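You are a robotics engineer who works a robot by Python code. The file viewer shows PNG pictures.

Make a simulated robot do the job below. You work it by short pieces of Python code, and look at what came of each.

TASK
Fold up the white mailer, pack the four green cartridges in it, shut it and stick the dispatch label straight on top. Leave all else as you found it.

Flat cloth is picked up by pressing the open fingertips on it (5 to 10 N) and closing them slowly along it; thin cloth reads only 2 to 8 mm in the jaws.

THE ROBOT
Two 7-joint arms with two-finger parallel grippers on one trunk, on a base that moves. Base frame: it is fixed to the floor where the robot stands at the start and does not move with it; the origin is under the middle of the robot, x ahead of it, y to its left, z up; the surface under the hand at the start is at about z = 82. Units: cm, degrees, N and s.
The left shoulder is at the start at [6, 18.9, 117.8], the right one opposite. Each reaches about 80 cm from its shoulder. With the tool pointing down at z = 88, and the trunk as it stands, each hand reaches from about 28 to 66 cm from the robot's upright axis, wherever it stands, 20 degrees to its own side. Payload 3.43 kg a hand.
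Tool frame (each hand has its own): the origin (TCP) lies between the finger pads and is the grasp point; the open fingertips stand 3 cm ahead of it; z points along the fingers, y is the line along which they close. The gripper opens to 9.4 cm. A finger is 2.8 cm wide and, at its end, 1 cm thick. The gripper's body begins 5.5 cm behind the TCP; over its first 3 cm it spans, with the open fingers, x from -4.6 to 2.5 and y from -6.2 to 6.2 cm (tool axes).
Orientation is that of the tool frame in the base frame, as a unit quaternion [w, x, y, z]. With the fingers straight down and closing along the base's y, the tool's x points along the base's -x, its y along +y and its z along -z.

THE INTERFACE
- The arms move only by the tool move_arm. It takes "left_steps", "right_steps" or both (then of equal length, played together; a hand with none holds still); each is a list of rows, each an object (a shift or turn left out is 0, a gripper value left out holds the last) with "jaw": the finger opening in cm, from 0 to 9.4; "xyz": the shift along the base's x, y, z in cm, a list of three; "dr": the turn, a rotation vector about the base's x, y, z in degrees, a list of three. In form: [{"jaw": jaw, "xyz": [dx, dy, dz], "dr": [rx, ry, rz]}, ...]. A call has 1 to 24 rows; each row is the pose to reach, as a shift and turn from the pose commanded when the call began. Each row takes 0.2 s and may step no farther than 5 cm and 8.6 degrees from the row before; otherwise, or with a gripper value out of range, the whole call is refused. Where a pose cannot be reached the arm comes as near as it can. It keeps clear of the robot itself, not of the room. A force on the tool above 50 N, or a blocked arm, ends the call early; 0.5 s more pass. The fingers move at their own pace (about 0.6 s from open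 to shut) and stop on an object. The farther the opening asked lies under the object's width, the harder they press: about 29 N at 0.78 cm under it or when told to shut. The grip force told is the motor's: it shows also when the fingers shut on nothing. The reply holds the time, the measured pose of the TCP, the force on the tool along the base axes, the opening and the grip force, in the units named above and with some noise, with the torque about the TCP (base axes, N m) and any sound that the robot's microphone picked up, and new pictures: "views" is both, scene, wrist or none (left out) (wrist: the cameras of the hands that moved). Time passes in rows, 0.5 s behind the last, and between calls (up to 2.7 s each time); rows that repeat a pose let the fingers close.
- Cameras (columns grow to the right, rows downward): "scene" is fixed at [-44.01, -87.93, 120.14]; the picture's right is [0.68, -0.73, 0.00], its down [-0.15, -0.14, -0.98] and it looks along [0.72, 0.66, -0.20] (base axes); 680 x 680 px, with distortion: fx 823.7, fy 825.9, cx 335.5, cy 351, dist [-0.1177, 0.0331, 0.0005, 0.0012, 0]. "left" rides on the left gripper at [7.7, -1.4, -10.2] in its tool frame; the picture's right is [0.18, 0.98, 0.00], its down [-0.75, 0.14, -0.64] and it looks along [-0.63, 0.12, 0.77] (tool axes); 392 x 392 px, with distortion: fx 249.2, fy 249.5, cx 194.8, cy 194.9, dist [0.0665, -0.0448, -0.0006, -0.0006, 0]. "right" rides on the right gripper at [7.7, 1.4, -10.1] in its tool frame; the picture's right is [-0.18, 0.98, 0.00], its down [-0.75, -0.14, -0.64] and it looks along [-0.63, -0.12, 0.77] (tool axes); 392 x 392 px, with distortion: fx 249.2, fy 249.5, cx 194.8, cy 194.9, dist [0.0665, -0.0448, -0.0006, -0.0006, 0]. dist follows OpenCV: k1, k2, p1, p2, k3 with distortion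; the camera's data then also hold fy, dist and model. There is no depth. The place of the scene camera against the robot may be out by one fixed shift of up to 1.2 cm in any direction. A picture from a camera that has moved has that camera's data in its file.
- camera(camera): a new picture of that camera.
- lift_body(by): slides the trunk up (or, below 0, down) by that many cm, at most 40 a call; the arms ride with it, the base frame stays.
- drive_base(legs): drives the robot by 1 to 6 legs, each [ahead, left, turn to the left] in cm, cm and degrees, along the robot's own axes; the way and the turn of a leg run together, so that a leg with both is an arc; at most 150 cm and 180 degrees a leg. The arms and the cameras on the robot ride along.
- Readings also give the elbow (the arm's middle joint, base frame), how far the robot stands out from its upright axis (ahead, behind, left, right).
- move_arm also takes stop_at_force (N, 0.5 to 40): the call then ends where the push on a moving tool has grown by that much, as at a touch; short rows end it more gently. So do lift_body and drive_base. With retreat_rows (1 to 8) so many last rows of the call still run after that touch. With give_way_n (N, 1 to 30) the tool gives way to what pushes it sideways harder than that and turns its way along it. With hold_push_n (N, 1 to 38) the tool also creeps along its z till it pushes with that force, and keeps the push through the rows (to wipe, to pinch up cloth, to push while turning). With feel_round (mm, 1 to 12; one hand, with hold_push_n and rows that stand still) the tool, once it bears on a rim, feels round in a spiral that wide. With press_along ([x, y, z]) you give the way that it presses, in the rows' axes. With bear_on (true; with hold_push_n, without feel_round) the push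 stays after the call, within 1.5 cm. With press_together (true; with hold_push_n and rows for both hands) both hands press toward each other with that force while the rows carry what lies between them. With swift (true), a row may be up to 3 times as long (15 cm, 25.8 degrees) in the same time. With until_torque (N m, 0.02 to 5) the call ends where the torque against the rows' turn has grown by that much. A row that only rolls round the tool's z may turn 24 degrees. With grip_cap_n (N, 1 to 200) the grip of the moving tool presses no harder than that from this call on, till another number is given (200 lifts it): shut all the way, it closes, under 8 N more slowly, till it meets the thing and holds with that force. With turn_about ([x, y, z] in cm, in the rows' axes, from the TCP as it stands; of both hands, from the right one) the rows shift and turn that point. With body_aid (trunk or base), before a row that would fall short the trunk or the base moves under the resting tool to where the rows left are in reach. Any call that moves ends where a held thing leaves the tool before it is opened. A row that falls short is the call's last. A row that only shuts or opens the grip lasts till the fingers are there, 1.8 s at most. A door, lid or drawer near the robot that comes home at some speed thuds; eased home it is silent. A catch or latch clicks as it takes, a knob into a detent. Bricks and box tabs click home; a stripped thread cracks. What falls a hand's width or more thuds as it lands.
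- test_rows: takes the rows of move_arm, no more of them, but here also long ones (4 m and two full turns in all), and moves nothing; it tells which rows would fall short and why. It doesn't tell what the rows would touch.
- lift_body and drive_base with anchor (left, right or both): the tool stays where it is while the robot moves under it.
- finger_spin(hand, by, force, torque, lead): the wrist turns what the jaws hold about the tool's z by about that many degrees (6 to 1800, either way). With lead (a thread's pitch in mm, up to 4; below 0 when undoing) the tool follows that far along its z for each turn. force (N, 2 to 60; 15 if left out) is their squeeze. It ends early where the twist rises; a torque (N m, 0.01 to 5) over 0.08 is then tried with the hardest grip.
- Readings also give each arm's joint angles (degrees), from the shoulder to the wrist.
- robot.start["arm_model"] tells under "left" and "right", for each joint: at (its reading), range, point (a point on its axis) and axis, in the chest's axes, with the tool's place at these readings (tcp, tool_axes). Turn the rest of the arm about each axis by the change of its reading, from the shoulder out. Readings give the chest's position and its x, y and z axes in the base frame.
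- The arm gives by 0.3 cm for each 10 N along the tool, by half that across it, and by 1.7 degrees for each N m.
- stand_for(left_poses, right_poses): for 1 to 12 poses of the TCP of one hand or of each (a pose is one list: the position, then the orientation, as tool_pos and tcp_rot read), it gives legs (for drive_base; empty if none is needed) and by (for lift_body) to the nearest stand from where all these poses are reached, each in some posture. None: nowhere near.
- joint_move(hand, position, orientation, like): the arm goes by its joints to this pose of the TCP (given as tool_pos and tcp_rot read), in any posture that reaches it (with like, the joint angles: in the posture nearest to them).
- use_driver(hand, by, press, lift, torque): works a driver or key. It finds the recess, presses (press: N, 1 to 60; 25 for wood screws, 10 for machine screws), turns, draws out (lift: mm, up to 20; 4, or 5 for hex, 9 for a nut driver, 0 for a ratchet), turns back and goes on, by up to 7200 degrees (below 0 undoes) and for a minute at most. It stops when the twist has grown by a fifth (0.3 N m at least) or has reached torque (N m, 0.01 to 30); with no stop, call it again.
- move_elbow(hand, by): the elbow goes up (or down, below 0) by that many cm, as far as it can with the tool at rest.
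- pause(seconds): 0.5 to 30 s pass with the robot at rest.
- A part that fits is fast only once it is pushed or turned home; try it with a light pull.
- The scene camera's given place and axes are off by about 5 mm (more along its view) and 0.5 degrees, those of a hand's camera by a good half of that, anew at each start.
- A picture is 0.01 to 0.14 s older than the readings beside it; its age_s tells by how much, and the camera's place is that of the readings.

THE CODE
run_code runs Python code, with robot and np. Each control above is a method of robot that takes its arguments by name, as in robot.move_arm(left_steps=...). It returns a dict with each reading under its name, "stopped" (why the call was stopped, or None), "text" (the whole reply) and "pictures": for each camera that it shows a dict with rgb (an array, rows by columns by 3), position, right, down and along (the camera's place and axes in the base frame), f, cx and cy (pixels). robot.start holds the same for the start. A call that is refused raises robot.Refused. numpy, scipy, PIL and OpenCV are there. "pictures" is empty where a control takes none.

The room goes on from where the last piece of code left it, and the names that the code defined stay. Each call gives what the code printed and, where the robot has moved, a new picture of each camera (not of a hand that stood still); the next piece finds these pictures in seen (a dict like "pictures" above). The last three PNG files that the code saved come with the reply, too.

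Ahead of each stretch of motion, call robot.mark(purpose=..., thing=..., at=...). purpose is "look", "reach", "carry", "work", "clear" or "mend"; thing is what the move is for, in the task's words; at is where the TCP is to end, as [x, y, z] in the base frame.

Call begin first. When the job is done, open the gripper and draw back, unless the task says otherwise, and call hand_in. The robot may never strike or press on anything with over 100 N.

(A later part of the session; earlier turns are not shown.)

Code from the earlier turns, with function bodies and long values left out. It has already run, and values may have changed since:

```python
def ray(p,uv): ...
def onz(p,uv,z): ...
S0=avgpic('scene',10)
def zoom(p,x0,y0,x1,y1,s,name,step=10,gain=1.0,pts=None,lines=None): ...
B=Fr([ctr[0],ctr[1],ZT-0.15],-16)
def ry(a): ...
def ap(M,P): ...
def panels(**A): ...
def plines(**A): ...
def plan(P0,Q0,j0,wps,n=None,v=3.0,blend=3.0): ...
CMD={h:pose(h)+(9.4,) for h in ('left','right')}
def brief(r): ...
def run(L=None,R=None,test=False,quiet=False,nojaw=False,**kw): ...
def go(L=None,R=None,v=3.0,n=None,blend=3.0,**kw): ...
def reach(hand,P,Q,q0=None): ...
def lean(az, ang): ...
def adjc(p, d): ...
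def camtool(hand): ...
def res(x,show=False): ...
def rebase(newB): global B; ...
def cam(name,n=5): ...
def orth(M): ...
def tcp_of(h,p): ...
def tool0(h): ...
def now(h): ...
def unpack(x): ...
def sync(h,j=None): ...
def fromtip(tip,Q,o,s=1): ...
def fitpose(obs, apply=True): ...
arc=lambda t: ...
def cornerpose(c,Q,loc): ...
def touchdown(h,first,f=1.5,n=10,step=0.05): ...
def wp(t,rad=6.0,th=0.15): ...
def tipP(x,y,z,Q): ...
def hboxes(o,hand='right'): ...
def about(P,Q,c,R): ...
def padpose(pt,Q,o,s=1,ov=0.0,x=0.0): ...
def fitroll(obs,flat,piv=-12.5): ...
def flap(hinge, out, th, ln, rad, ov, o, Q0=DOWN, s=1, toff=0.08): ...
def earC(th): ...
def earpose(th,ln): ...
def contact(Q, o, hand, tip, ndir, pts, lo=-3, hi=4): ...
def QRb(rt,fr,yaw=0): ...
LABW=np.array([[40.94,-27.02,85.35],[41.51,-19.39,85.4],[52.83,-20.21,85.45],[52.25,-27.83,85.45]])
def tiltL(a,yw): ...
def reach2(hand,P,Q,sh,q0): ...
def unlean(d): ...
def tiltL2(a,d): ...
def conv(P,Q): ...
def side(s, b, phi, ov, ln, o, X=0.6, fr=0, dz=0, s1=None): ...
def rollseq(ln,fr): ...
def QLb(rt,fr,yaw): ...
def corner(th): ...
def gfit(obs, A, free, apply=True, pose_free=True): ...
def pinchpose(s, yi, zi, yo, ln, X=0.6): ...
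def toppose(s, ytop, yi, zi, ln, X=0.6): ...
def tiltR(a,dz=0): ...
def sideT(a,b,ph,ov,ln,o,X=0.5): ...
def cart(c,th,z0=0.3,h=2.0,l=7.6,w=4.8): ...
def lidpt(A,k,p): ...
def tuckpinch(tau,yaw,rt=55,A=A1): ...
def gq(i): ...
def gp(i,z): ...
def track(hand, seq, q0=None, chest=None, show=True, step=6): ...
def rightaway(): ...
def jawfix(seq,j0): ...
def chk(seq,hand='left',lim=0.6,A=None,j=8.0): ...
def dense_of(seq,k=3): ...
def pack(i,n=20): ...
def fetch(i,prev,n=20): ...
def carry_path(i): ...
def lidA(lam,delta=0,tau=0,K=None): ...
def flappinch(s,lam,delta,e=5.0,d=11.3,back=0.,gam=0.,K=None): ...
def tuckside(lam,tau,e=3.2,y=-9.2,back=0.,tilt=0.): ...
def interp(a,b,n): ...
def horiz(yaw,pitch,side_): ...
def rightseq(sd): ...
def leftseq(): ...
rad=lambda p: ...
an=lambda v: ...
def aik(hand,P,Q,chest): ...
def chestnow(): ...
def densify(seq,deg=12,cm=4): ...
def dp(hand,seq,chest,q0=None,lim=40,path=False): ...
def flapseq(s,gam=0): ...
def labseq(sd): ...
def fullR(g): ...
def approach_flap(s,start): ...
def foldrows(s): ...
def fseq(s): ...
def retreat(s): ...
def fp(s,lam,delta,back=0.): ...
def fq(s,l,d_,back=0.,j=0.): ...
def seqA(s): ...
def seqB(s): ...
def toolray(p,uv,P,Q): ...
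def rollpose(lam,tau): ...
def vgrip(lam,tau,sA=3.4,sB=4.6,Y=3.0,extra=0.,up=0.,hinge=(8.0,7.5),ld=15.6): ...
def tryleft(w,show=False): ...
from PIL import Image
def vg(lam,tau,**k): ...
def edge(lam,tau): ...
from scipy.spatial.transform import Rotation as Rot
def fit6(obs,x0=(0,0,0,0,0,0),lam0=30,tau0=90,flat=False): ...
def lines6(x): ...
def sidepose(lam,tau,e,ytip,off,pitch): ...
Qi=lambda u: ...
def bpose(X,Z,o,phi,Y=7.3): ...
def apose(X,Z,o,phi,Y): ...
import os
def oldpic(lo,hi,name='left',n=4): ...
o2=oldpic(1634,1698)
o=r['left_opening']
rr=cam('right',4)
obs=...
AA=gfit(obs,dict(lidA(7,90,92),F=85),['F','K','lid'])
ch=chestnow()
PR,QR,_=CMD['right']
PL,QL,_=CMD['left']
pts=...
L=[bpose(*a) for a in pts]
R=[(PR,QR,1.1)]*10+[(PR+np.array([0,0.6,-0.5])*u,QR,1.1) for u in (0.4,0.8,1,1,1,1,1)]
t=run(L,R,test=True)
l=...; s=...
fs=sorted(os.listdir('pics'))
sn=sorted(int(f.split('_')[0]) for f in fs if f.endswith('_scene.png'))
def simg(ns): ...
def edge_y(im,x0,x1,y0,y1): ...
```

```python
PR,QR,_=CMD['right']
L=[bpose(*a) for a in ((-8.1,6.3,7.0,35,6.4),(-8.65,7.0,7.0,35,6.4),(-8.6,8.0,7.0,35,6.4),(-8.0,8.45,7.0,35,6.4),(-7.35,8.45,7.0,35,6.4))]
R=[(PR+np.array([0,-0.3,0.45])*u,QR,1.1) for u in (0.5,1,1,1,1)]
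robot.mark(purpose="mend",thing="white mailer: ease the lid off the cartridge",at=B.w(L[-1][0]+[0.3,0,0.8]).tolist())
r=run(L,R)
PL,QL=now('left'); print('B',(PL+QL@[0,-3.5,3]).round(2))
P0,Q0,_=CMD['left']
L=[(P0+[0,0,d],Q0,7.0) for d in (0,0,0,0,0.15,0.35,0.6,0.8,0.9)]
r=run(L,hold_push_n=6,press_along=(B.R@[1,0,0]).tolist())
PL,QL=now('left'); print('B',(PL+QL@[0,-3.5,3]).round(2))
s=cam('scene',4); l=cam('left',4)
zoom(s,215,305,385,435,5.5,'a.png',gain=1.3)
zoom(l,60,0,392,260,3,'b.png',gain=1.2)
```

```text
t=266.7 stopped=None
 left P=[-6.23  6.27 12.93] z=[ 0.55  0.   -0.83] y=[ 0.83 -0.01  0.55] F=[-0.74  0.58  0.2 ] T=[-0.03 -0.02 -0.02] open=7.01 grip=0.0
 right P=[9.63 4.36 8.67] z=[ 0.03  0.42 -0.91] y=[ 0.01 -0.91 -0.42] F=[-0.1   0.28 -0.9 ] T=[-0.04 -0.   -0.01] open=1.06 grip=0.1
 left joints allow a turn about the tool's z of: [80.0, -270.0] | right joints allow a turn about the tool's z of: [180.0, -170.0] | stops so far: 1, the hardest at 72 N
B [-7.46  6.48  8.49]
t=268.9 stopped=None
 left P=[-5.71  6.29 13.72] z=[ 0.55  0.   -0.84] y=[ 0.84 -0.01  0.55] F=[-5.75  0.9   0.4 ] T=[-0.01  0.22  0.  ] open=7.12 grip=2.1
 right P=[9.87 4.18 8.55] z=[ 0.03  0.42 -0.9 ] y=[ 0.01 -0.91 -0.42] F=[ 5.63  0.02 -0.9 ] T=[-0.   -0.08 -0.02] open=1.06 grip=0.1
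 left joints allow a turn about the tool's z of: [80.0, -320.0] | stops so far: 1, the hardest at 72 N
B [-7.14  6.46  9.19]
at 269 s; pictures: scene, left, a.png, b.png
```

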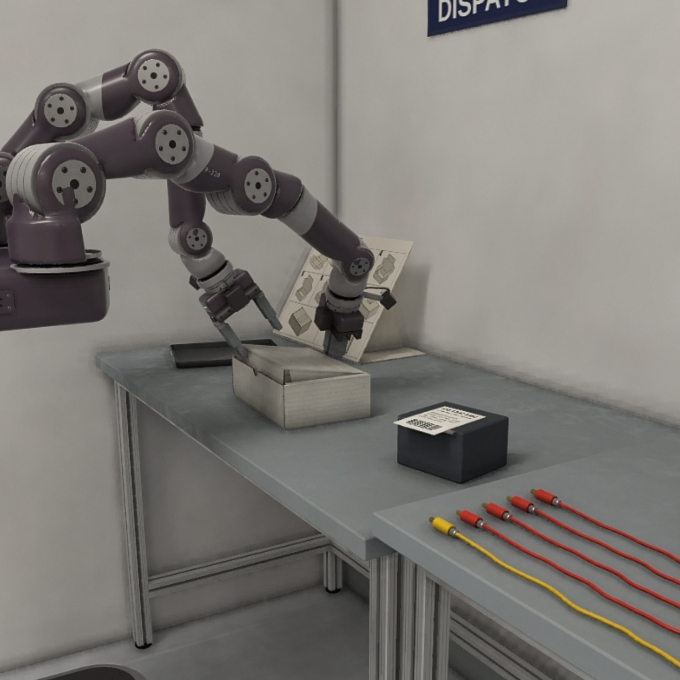

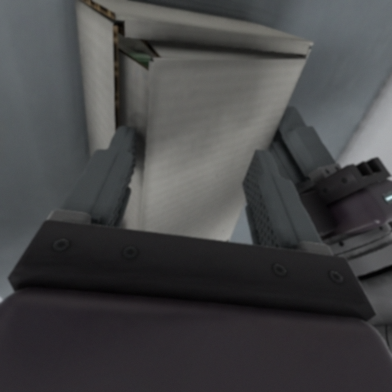

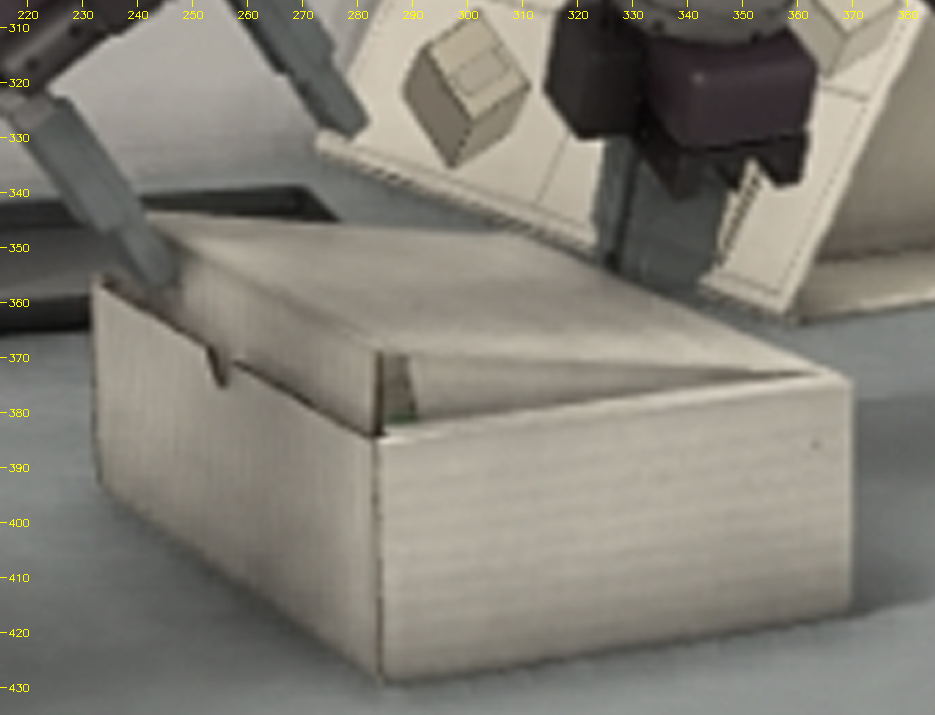

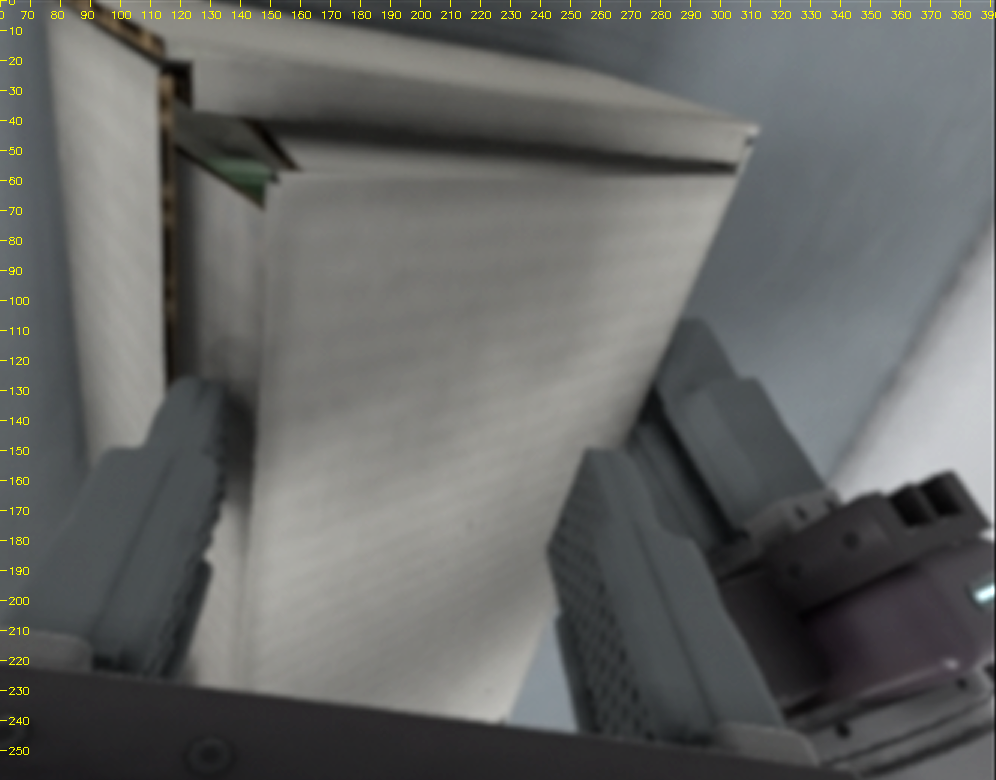

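```python
sync('left',7.0); CMD['left']=(CMD['left'][0]+[0.25,0,0.1],CMD['left'][1],7.0)
PR,QR,_=CMD['right']
L=[bpose(*a) for a in ((-7.5,9.25,7.0,35,6.5),(-8.4,8.8,7.0,35,6.7),(-8.75,7.6,7.0,35,6.9),(-8.6,6.5,7.0,35,7.0),(-7.95,6.2,7.0,35,7.0))]
R=[(PR+np.array([0,1.2,0])*u,QR,1.1) for u in (0,0,0.3,0.8,1)]
robot.mark(purpose="mend",thing="white mailer: tip it back so that the cartridges slide clear of the tuck",at=B.w(bpose(-4.8,13.8,7,24,7)[0]).tolist())
r=run(L,R)
PL,QL=now('left'); PR_,QR_=now('right'); B0=PL+QL@[0,-3.5,3]; print('B',B0.round(2),'R',PR_+QR_@[0,0,3.])
def tiltrows(als,phi0=35):
    Pl,Ql,_=TL0; Pr,Qr,_=TR0; b0=Pl+Ql@[0,-3.5,3]; v=np.array([-16.2,0,-1.3]); Ls_=[]; Rs_=[]
    for a in als:
        dH=np.array([1.3*a/32,0,7.5*(np.cos(np.radians(a))-1)*0.95]); db=dH+ry(a)@v-v
        Q_=ry(a*11/32)@Ql; Ls_.append((b0+db-Q_@[0,-3.5,3],Q_,7.0)); Rs_.append((Pr+dH,Qr,1.1))
    return Ls_,Rs_
TL0=CMD['left']; TR0=CMD['right']
L,R=tiltrows([0,0,0,0,1,3,6,9.5,13,16.5,20,23,26,28,30,31])
print((L[-1][0]+L[-1][1]@[0,-3.5,3]).round(2),L[-1][1][:,2],R[-1][0])
t=run(L,R,test=True)
```

```text
t=270.1 stopped=None
 left P=[-6.8   6.96 10.53] z=[ 0.57  0.   -0.82] y=[0.82 0.   0.57] F=[-1.52  0.09 -0.2 ] T=[ 0.    0.09 -0.04] open=7.04 grip=0.7
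 right P=[9.63 5.64 8.63] z=[ 0.03  0.42 -0.91] y=[ 0.01 -0.91 -0.42] F=[ 0.94 -0.83  0.2 ] T=[-0.03 -0.03  0.02] open=1.06 grip=0.3
 left joints allow a turn about the tool's z of: [80.0, -260.0] | right joints allow a turn about the tool's z of: [170.0, -170.0] | stops so far: 1, the hardest at 72 N
B [-8.12  7.07  6.13] R [9.8  6.66 6.06]
[-5.05  7.   13.71] [ 0.41  0.   -0.91] [10.91  5.43  7.61]
every row is in reach
at 270 s; pictures: scene, right, left
```

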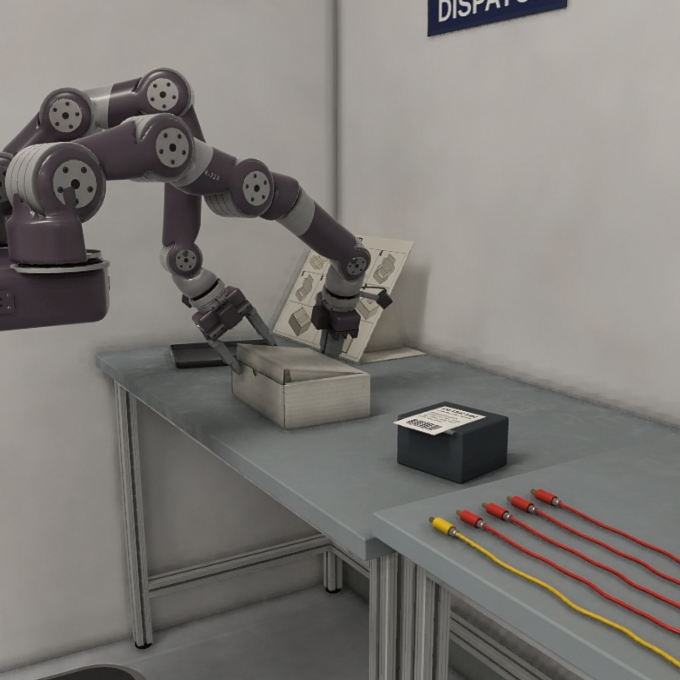

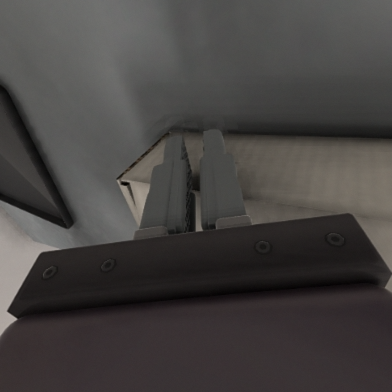

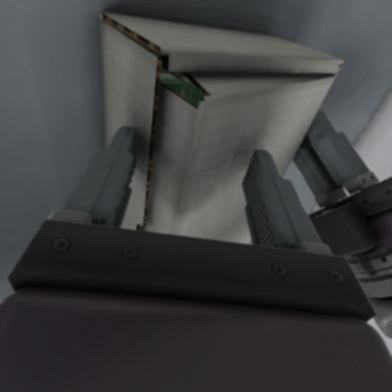

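```python
r=run(L[:3],R[:3],hold_push_n=9,press_together=True)
PL,QL=now('left'); PR_,QR_=now('right'); B0=PL+QL@[0,-3.5,3]; print('B',B0.round(2),'R',PR_+QR_@[0,0,3.])
l=cam('left',4); lpre=l
zoom(l,130,40,230,130,9,'b.png',gain=1.5)
```

```text
t=271.1 stopped=None
 left P=[-6.56  6.86 10.64] z=[ 0.57 -0.   -0.82] y=[0.82 0.   0.57] F=[-6.96  0.14  1.6 ] T=[ 0.02  0.3  -0.02] open=7.12 grip=2.2
 right P=[9.59 5.44 8.58] z=[ 0.04  0.42 -0.91] y=[ 0.01 -0.91 -0.42] F=[ 7.29 -0.45 -0.8 ] T=[-0.   -0.09 -0.02] open=1.06 grip=0.0
 left_mean force: [-5.04, 1.55, 0.51] | right_mean force: [5.17, -2.12, -0.43] | left joints allow a turn about the tool's z of: [80.0, -260.0] | right joints allow a turn about the tool's z of: [180.0, -170.0] | stops so far: 1, the hardest at 72 N
B [-8.08  6.85  6.12] R [9.57 6.82 5.98]
at 271 s; pictures: scene, b.png
```

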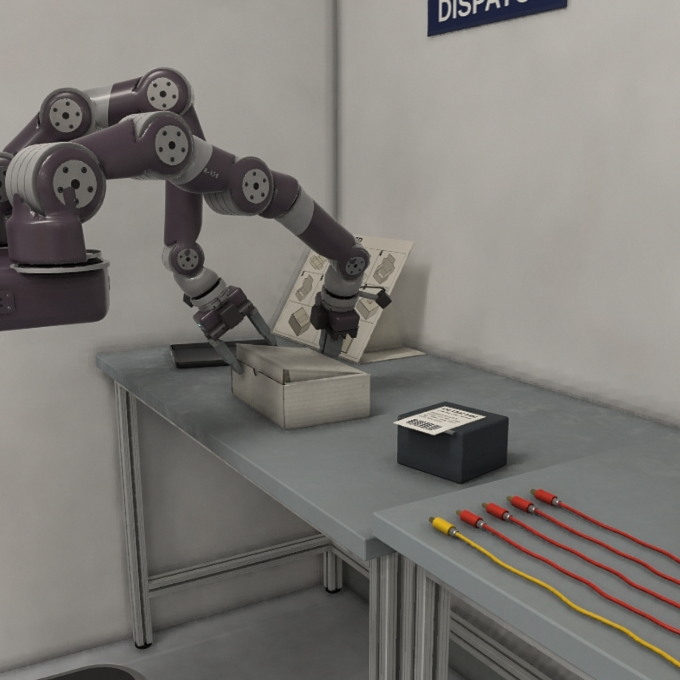

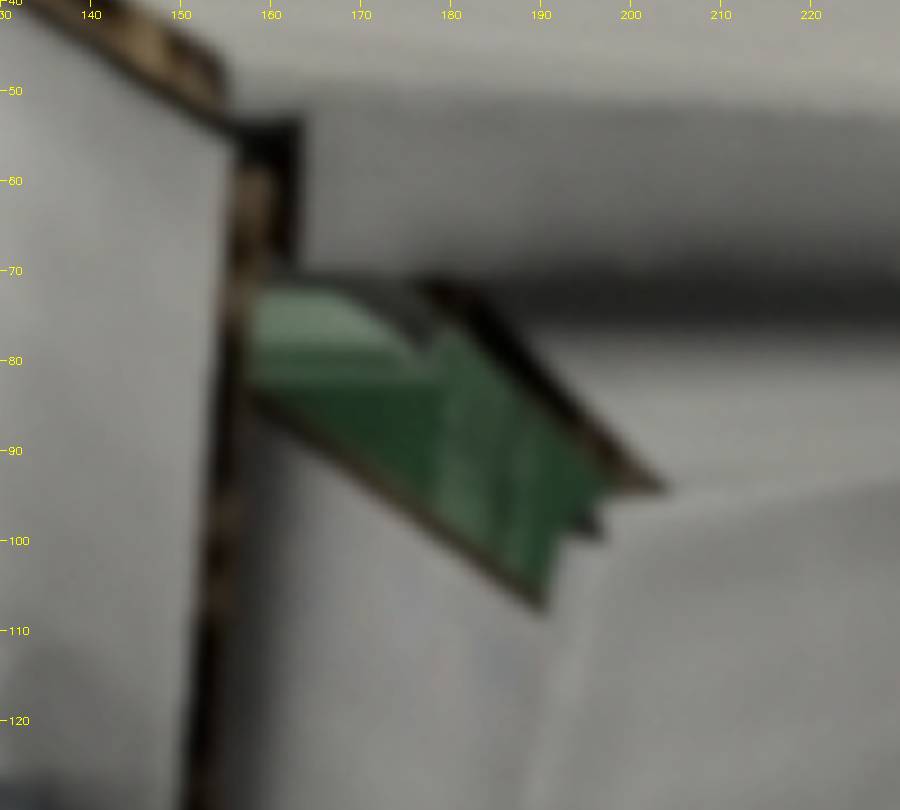

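```python
TL0=CMD['left']; TR0=CMD['right']
print('cart rear edge',onz(l,(178.5,90),2.2))
L,R=tiltrows([0,1,3,6,9.5,13,16.5,20,23,26,28,30,31])
r=run(L,R,hold_push_n=10,press_together=True)
PL,QL=now('left'); PR_,QR_=now('right'); B0=PL+QL@[0,-3.5,3]; print('B',B0.round(2),'R',PR_+QR_@[0,0,3.])
s=cam('scene',4); l=cam('left',4)
zoom(s,215,275,400,435,5,'a.png',gain=1.3)
zoom(l,120,0,320,200,4.5,'b.png',gain=1.4)
```

```text
cart rear edge [[-3.01  8.75  2.2 ]]
t=274.1 stopped=None
 left P=[-2.9   6.92 17.87] z=[ 0.4  -0.   -0.91] y=[0.91 0.   0.4 ] F=[-10.38   1.35   4.3 ] T=[-0.02  0.55  0.  ] open=7.17 grip=3.8
 right P=[10.57  5.44  7.62] z=[ 0.04  0.42 -0.91] y=[ 0.01 -0.91 -0.42] F=[ 9.81 -1.24 -5.1 ] T=[-0.04 -0.19  0.06] open=1.06 grip=0.5
 left joints allow a turn about the tool's z of: [40.0, -360.0] | right joints allow a turn about the tool's z of: [170.0, -170.0] | stops so far: 1, the hardest at 72 N
B [-4.85  7.09 13.59] R [10.6   6.78  4.97]
at 274 s; pictures: scene, right, left, a.png, b.png
```

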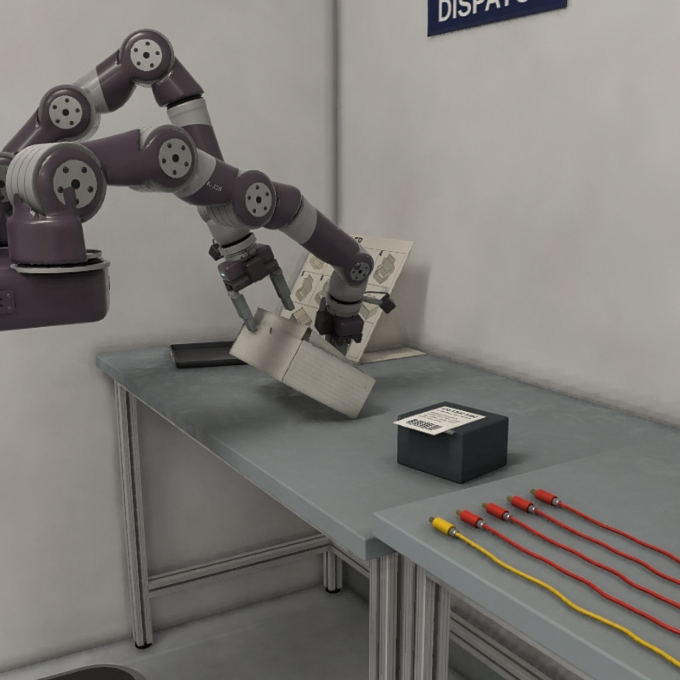

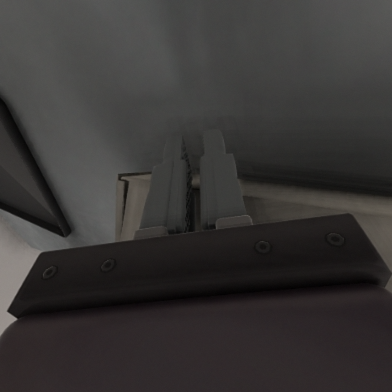

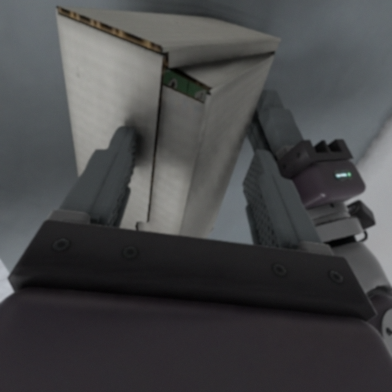

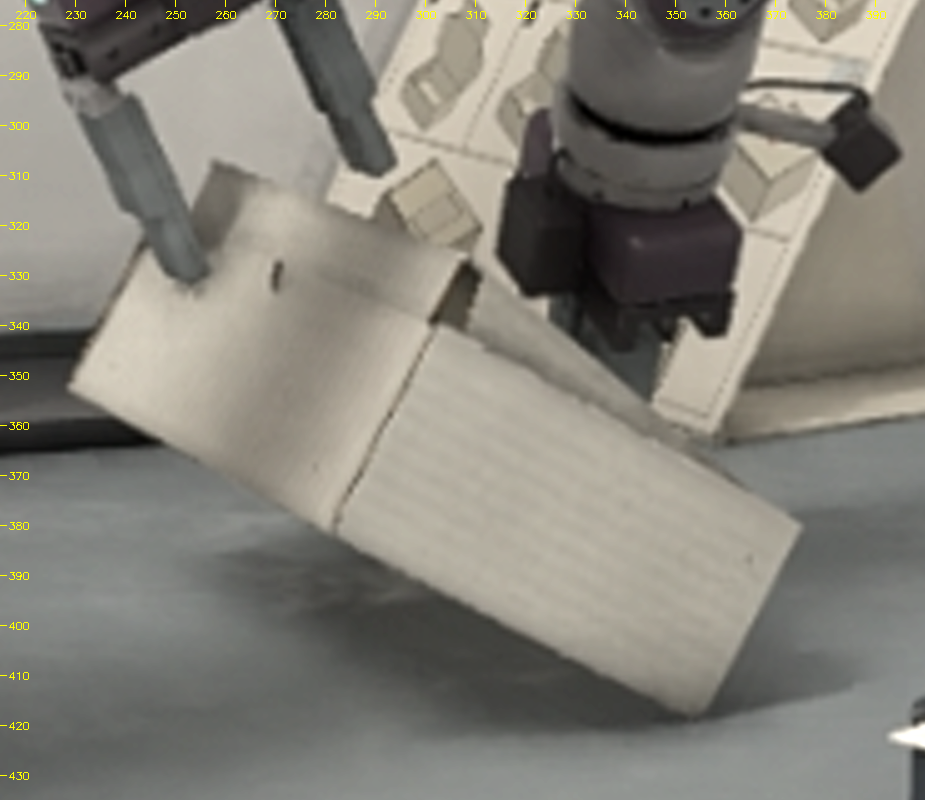

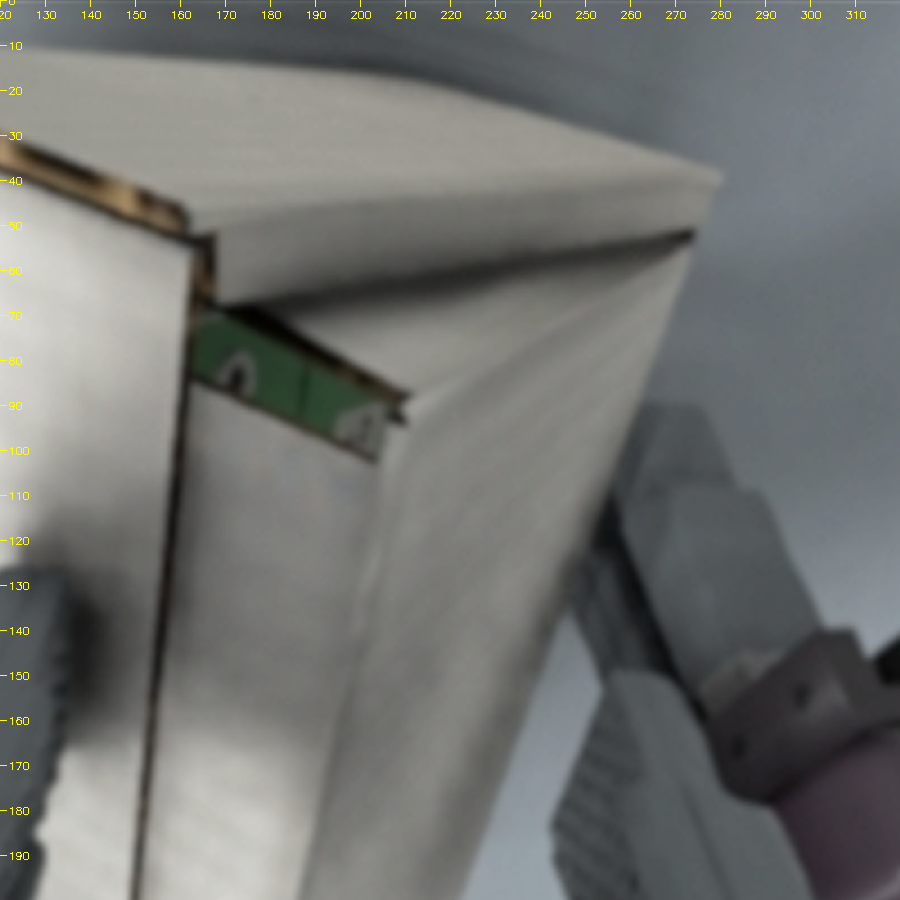

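```python
obs=[(s,'base',(-8.06,12.4,-0.08),(228.7,352.5)),(s,'base',(-8.06,-12.45,-0.08),(281.8,381.5)),(s,'base',(8.06,-12.6,-0.08),(355,418)),(s,'oR',(7.55,7.9,0),(375,380)),
(s,'F',(7.4,12.35,0),(301.3,339)),(s,'tuck',(0,11.1,-0.08),(258,307)),(s,'tuck',(0,-11.1,0),(308.5,326.5)),
(l,'base',(-8.0,12.4,0),(57,9),.5),(l,'F',(7.4,-12.35,0),(165,55),.5),(l,'oL',(7.55,-7.85,0),(279,39),.5),(l,'lid',(15.75,11.4,0),(207,92),.5),(l,'lid',(0,11.4,0),(274,52),.5)]
x6,m6=fit6(obs,(-1,0,4,0,31,0),9,92)
R6=Rot.from_rotvec(np.radians(x6[3:6])).as_matrix()
def inbox(p,uv,z=2.2):
    c=R6.T@(p['position']-x6[:3]); d=R6.T@ray(p,uv)[0]; return (c+d*(z-c[2])/d[2]).round(2)
for uv in ((172.5,84),(187.5,85),(195,94),(164,78)): print(uv,inbox(l,uv))
```

```text
x [-1.29  0.27  4.03  0.   32.25  0.05  8.8  26.76 90.51] 
res [ 0.3 -1.  -0.2 -1.3 -0.   1.1 -0.5 -0.3  0.7  0.4 -0.1  0.3 -0.1  0.3  0.5  0.5 -2.3 -0.8  0.6  0.   0.3  0.1 -0.1  0.3  0.5  0.   0.   0. ]
(172.5, 84) [0.28 8.08 2.2 ]
(187.5, 85) [2.66 7.65 2.2 ]
(195, 94) [4.31 6.54 2.2 ]
(164, 78) [-0.97  8.72  2.2 ]
at 274 s; pictures: none, as the robot has not moved
```

```python
def tiltback(als,a0=31):
    Pl,Ql,_=CMD['left']; Pr,Qr,_=CMD['right']; b0=Pl+Ql@[0,-3.5,3]; v=np.array([-16.2,0,-1.3]); Ls_=[]; Rs_=[]
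    H=lambda a:np.array([1.3*a/32,0,7.5*(np.cos(np.radians(a))-1)*0.95])
    for a in als:
        dH=H(a)-H(a0); db=dH+ry(a)@v-ry(a0)@v
        Q_=ry((a-a0)*5/32)@Ql; Ls_.append((b0+db-Q_@[0,-3.5,3],Q_,7.0)); Rs_.append((Pr+dH,Qr,1.1))
    return Ls_,Rs_
L,R=tiltback([29.5,26.5,22.5,18,13.5,9.5,6,3.2,1.2,0,-0.4])
print((L[-1][0]+L[-1][1]@[0,-3.5,3]).round(2),L[-1][1][:,2],R[-1][0])
t=run(L,R,test=True)
if 'every row' in t['text']:
    robot.mark(purpose="mend",thing="white mailer: set it flat again",at=B.w(L[-1][0]).tolist())
    r=run(L,R,hold_push_n=8,press_together=True)
    PL,QL=now('left'); PR_,QR_=now('right'); B0=PL+QL@[0,-3.5,3]; print('B',B0.round(2),'A',(PL+QL@[0,3.5,3]).round(2),'R',PR_+QR_@[0,0,3.])
    s=cam('scene',4); l=cam('left',4)
    zoom(s,215,305,385,435,5.5,'a.png',gain=1.3,lines=plines(**lidA(9,90,92)))
    zoom(l,90,0,392,260,3.2,'b.png',gain=1.2)
```

```text
[-7.8   6.9   6.08] [ 0.48 -0.   -0.88] [9.29 5.44 8.64]
every row is in reach
t=276.7 stopped=None
 left P=[-5.99  6.93 10.64] z=[ 0.48 -0.   -0.88] y=[0.88 0.   0.48] F=[-7.82 -1.02  4.2 ] T=[-0.06  0.43 -0.04] open=7.15 grip=3.3
 right P=[9.33 5.46 8.65] z=[ 0.04  0.43 -0.9 ] y=[ 0.01 -0.91 -0.42] F=[ 8.16  0.08 -0.9 ] T=[-0.05 -0.12 -0.02] open=1.06 grip=0.0
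 left joints allow a turn about the tool's z of: [80.0, -330.0] | right joints allow a turn about the tool's z of: [180.0, -170.0] | stops so far: 1, the hardest at 72 N
B [-7.76  7.02  6.21] A [-1.63  7.02  9.59] R [9.47 6.72 5.98]
at 277 s; pictures: scene, right, left, a.png, b.png
```

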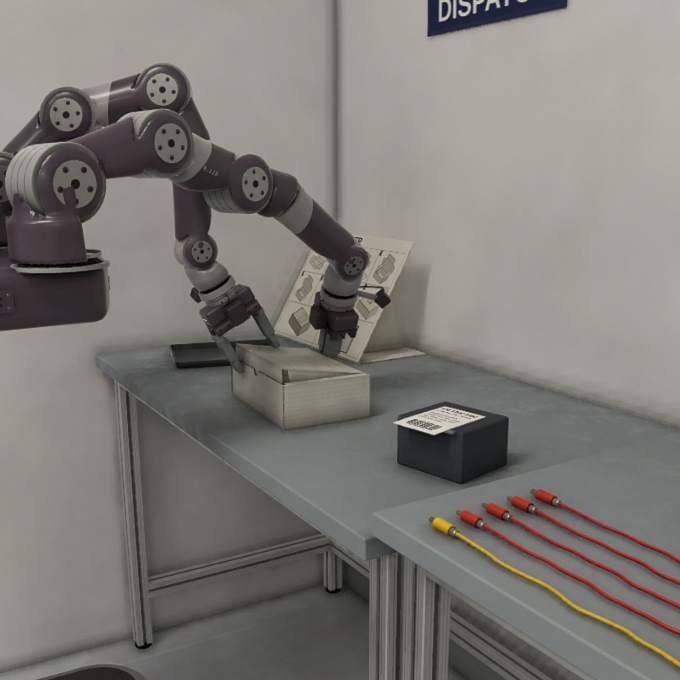

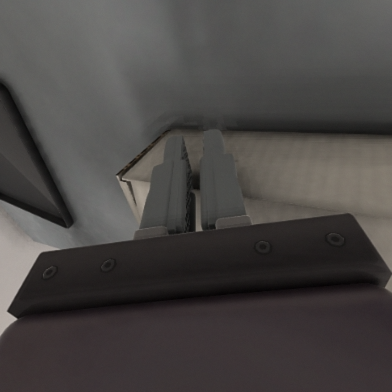

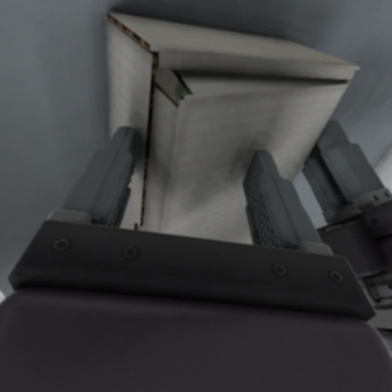

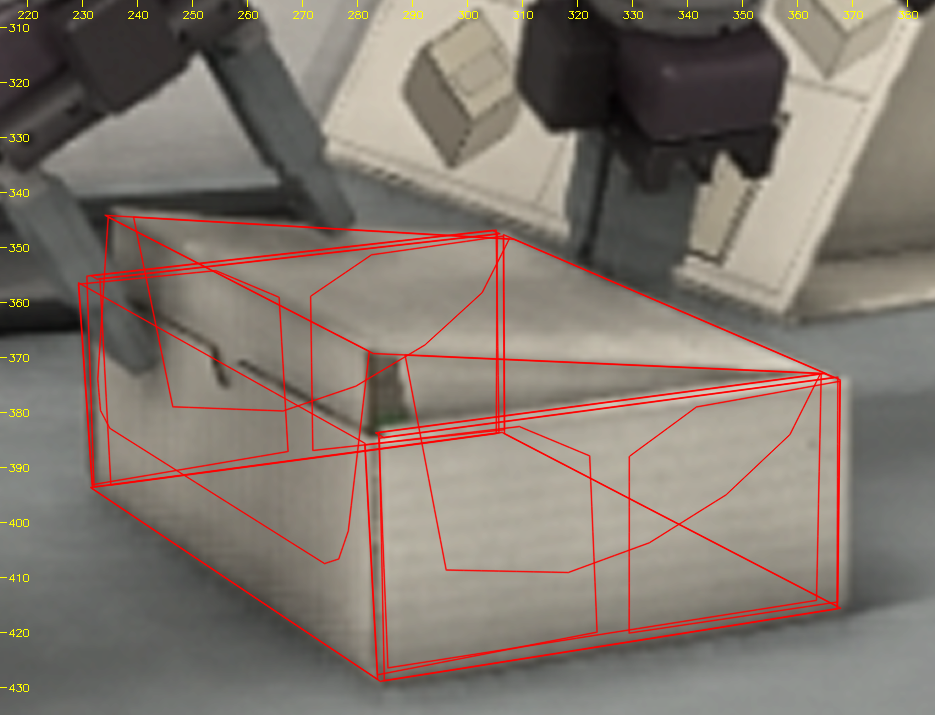

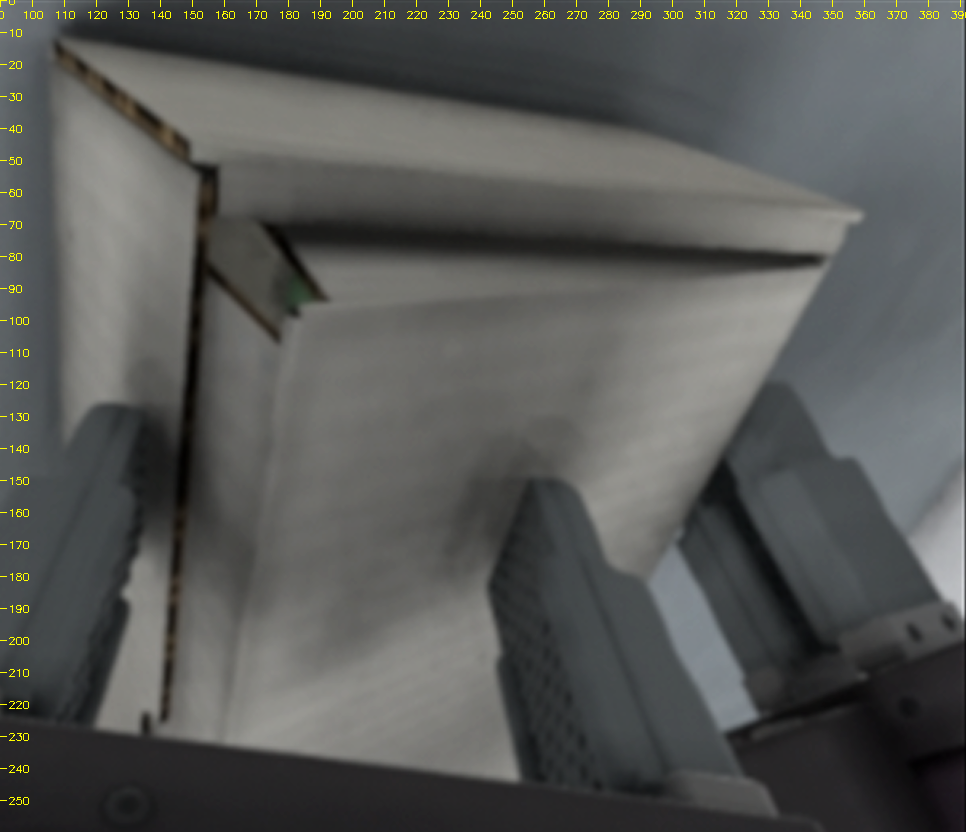

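```python
PR,QR,_=CMD['right']; Yl=7.0
L=[apose(*a,Yl) for a in ((-2.3,9.8,7.0,28.5),(-3.1,9.75,7.0,28),(-3.5,9.5,7.0,28))]
R=[(PR+np.array([0.5,0,0])*u,QR,1.1) for u in (0.5,1,1)]
robot.mark(purpose="work",thing="white mailer: press the lid home",at=B.w(apose(-3.5,7.5,7,28,Yl)[0]).tolist())
r=run(L,R)
sync('left',7.0); PL,QL,_=CMD['left']; print('A',(PL+QL@[0,3.5,3]).round(2)); zA=(PL+QL@[0,3.5,3])[2]
L=[(PL+[0,0,z-zA],QL,7.0) for z in (9.1,8.7,8.3,7.95,7.7,7.5,7.35,7.2,7.05,6.9,6.75)]
r=run(L,stop_at_force=12)
PL,QL=now('left'); print('A',(PL+QL@[0,3.5,3]).round(2),'B',(PL+QL@[0,-3.5,3]).round(2))
s=cam('scene',4); l=cam('left',4)
zoom(s,215,305,385,435,5.5,'a.png',gain=1.3)
zoom(l,90,0,392,260,3.2,'b.png',gain=1.2)
```

```text
t=277.7 stopped=None
 left P=[-7.87  6.86 10.53] z=[ 0.49  0.   -0.87] y=[ 0.87 -0.    0.49] F=[ 1.4  -0.34  1.9 ] T=[-0.03 -0.11  0.  ] open=7.06 grip=1.1
 right P=[9.55 5.46 8.59] z=[ 0.03  0.42 -0.91] y=[ 0.01 -0.91 -0.42] F=[0.28 0.1  0.5 ] T=[ 0.02 -0.02  0.02] open=1.06 grip=0.1
 left joints allow a turn about the tool's z of: [80.0, -320.0] | right joints allow a turn about the tool's z of: [170.0, -170.0] | stops so far: 1, the hardest at 72 N
A [-3.31  7.01  9.47]
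t=280.6 stopped=stopped in row 11 (left hand): the force on the tool changed by as much as was asked; the commanded pose now lies on the row's line, as far along as the tool got
 left P=[-7.8   6.83  8.24] z=[ 0.5   0.   -0.87] y=[ 0.87 -0.    0.5 ] F=[1.02 2.18 2.6 ] T=[ 0.02 -0.15  0.06] open=7.10 grip=1.3
 right P=[9.53 5.46 8.61] z=[ 0.03  0.42 -0.91] y=[ 0.01 -0.91 -0.42] F=[-0.31  0.85  0.4 ] T=[ 0.02 -0.   -0.01] open=1.06 grip=0.2
 left joints allow a turn about the tool's z of: [80.0, -310.0] | stops so far: 1, the hardest at 72 N | stopped in row 11 (left hand): the force on the tool changed by as much as was asked; the commanded pose now lies on the row's line, as far along as the tool got
A [-3.34  7.11  7.45] B [-9.41  7.11  3.96]
at 281 s; pictures: scene, left, a.png, b.png
```

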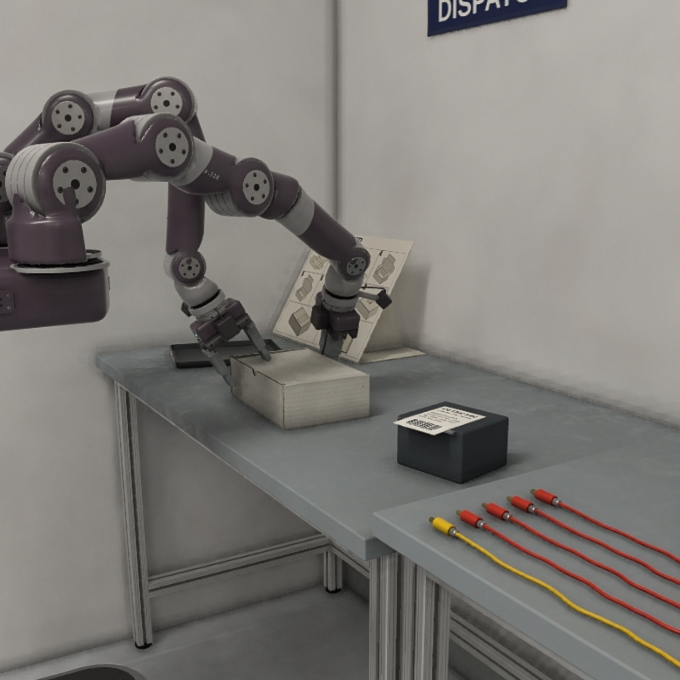

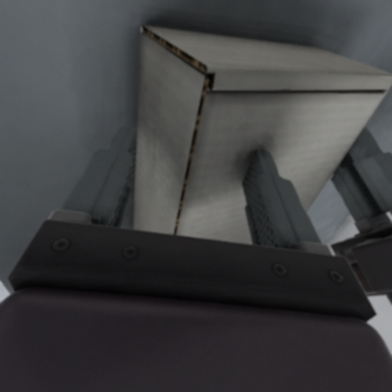

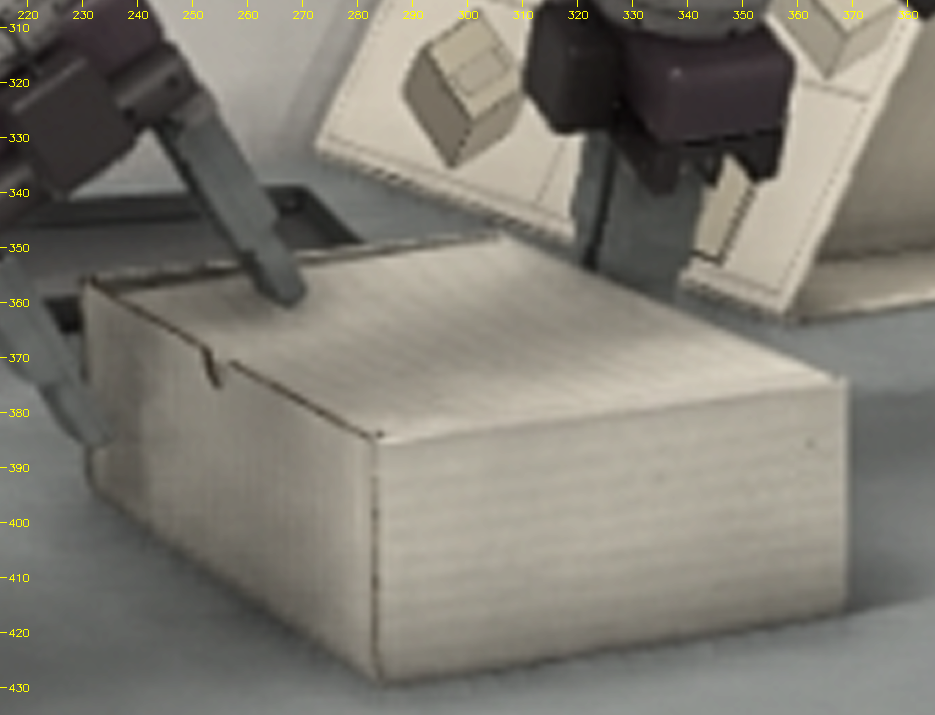

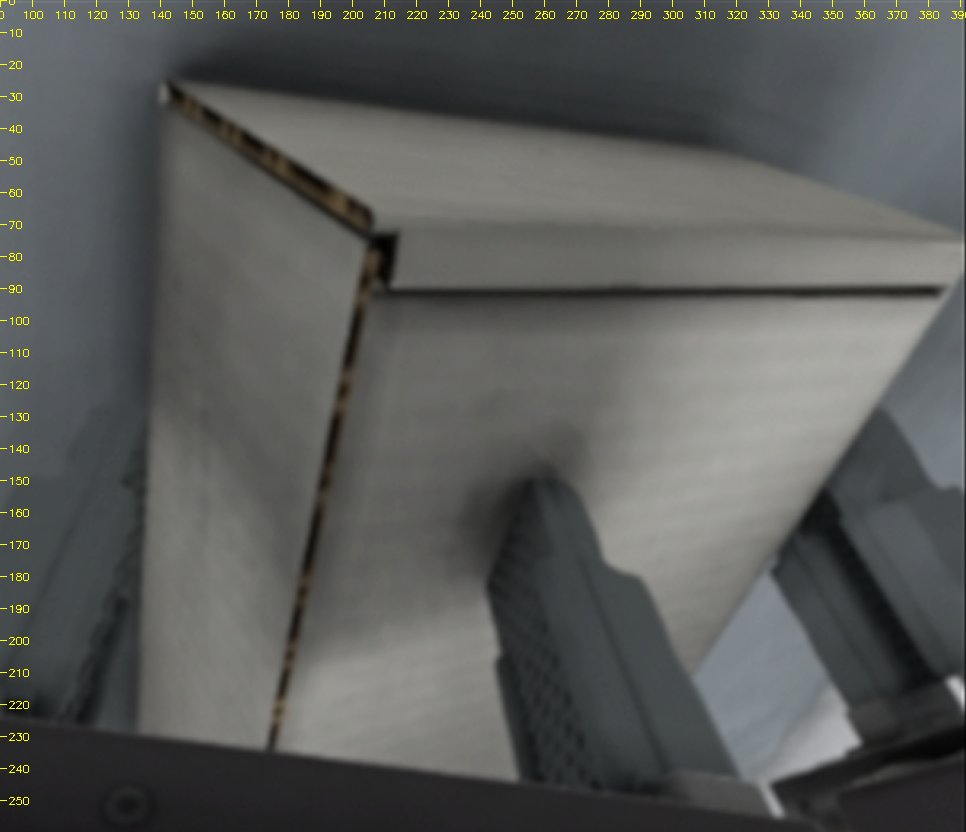

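View card.png

```text
The path card.png is not an absolute path, it should start with `/`. Maybe you meant /card.png?
```

```python
print(os.getcwd())
im=zoom(o2,200,105,392,250,5,None,step=0,gain=1.2); Image.fromarray(im[::-1,::-1]).save('a.png')
zoom(s,380,390,520,490,7,'b.png',gain=1.1,lines=[np.r_[B.l(LABW),B.l(LABW)[:1]]])
zoom(S0,270,225,425,370,6.5,'c.png',step=0,gain=1.1)
```

```text
/workdir/runs/start0
at 281 s; pictures: a.png, b.png, c.png
```

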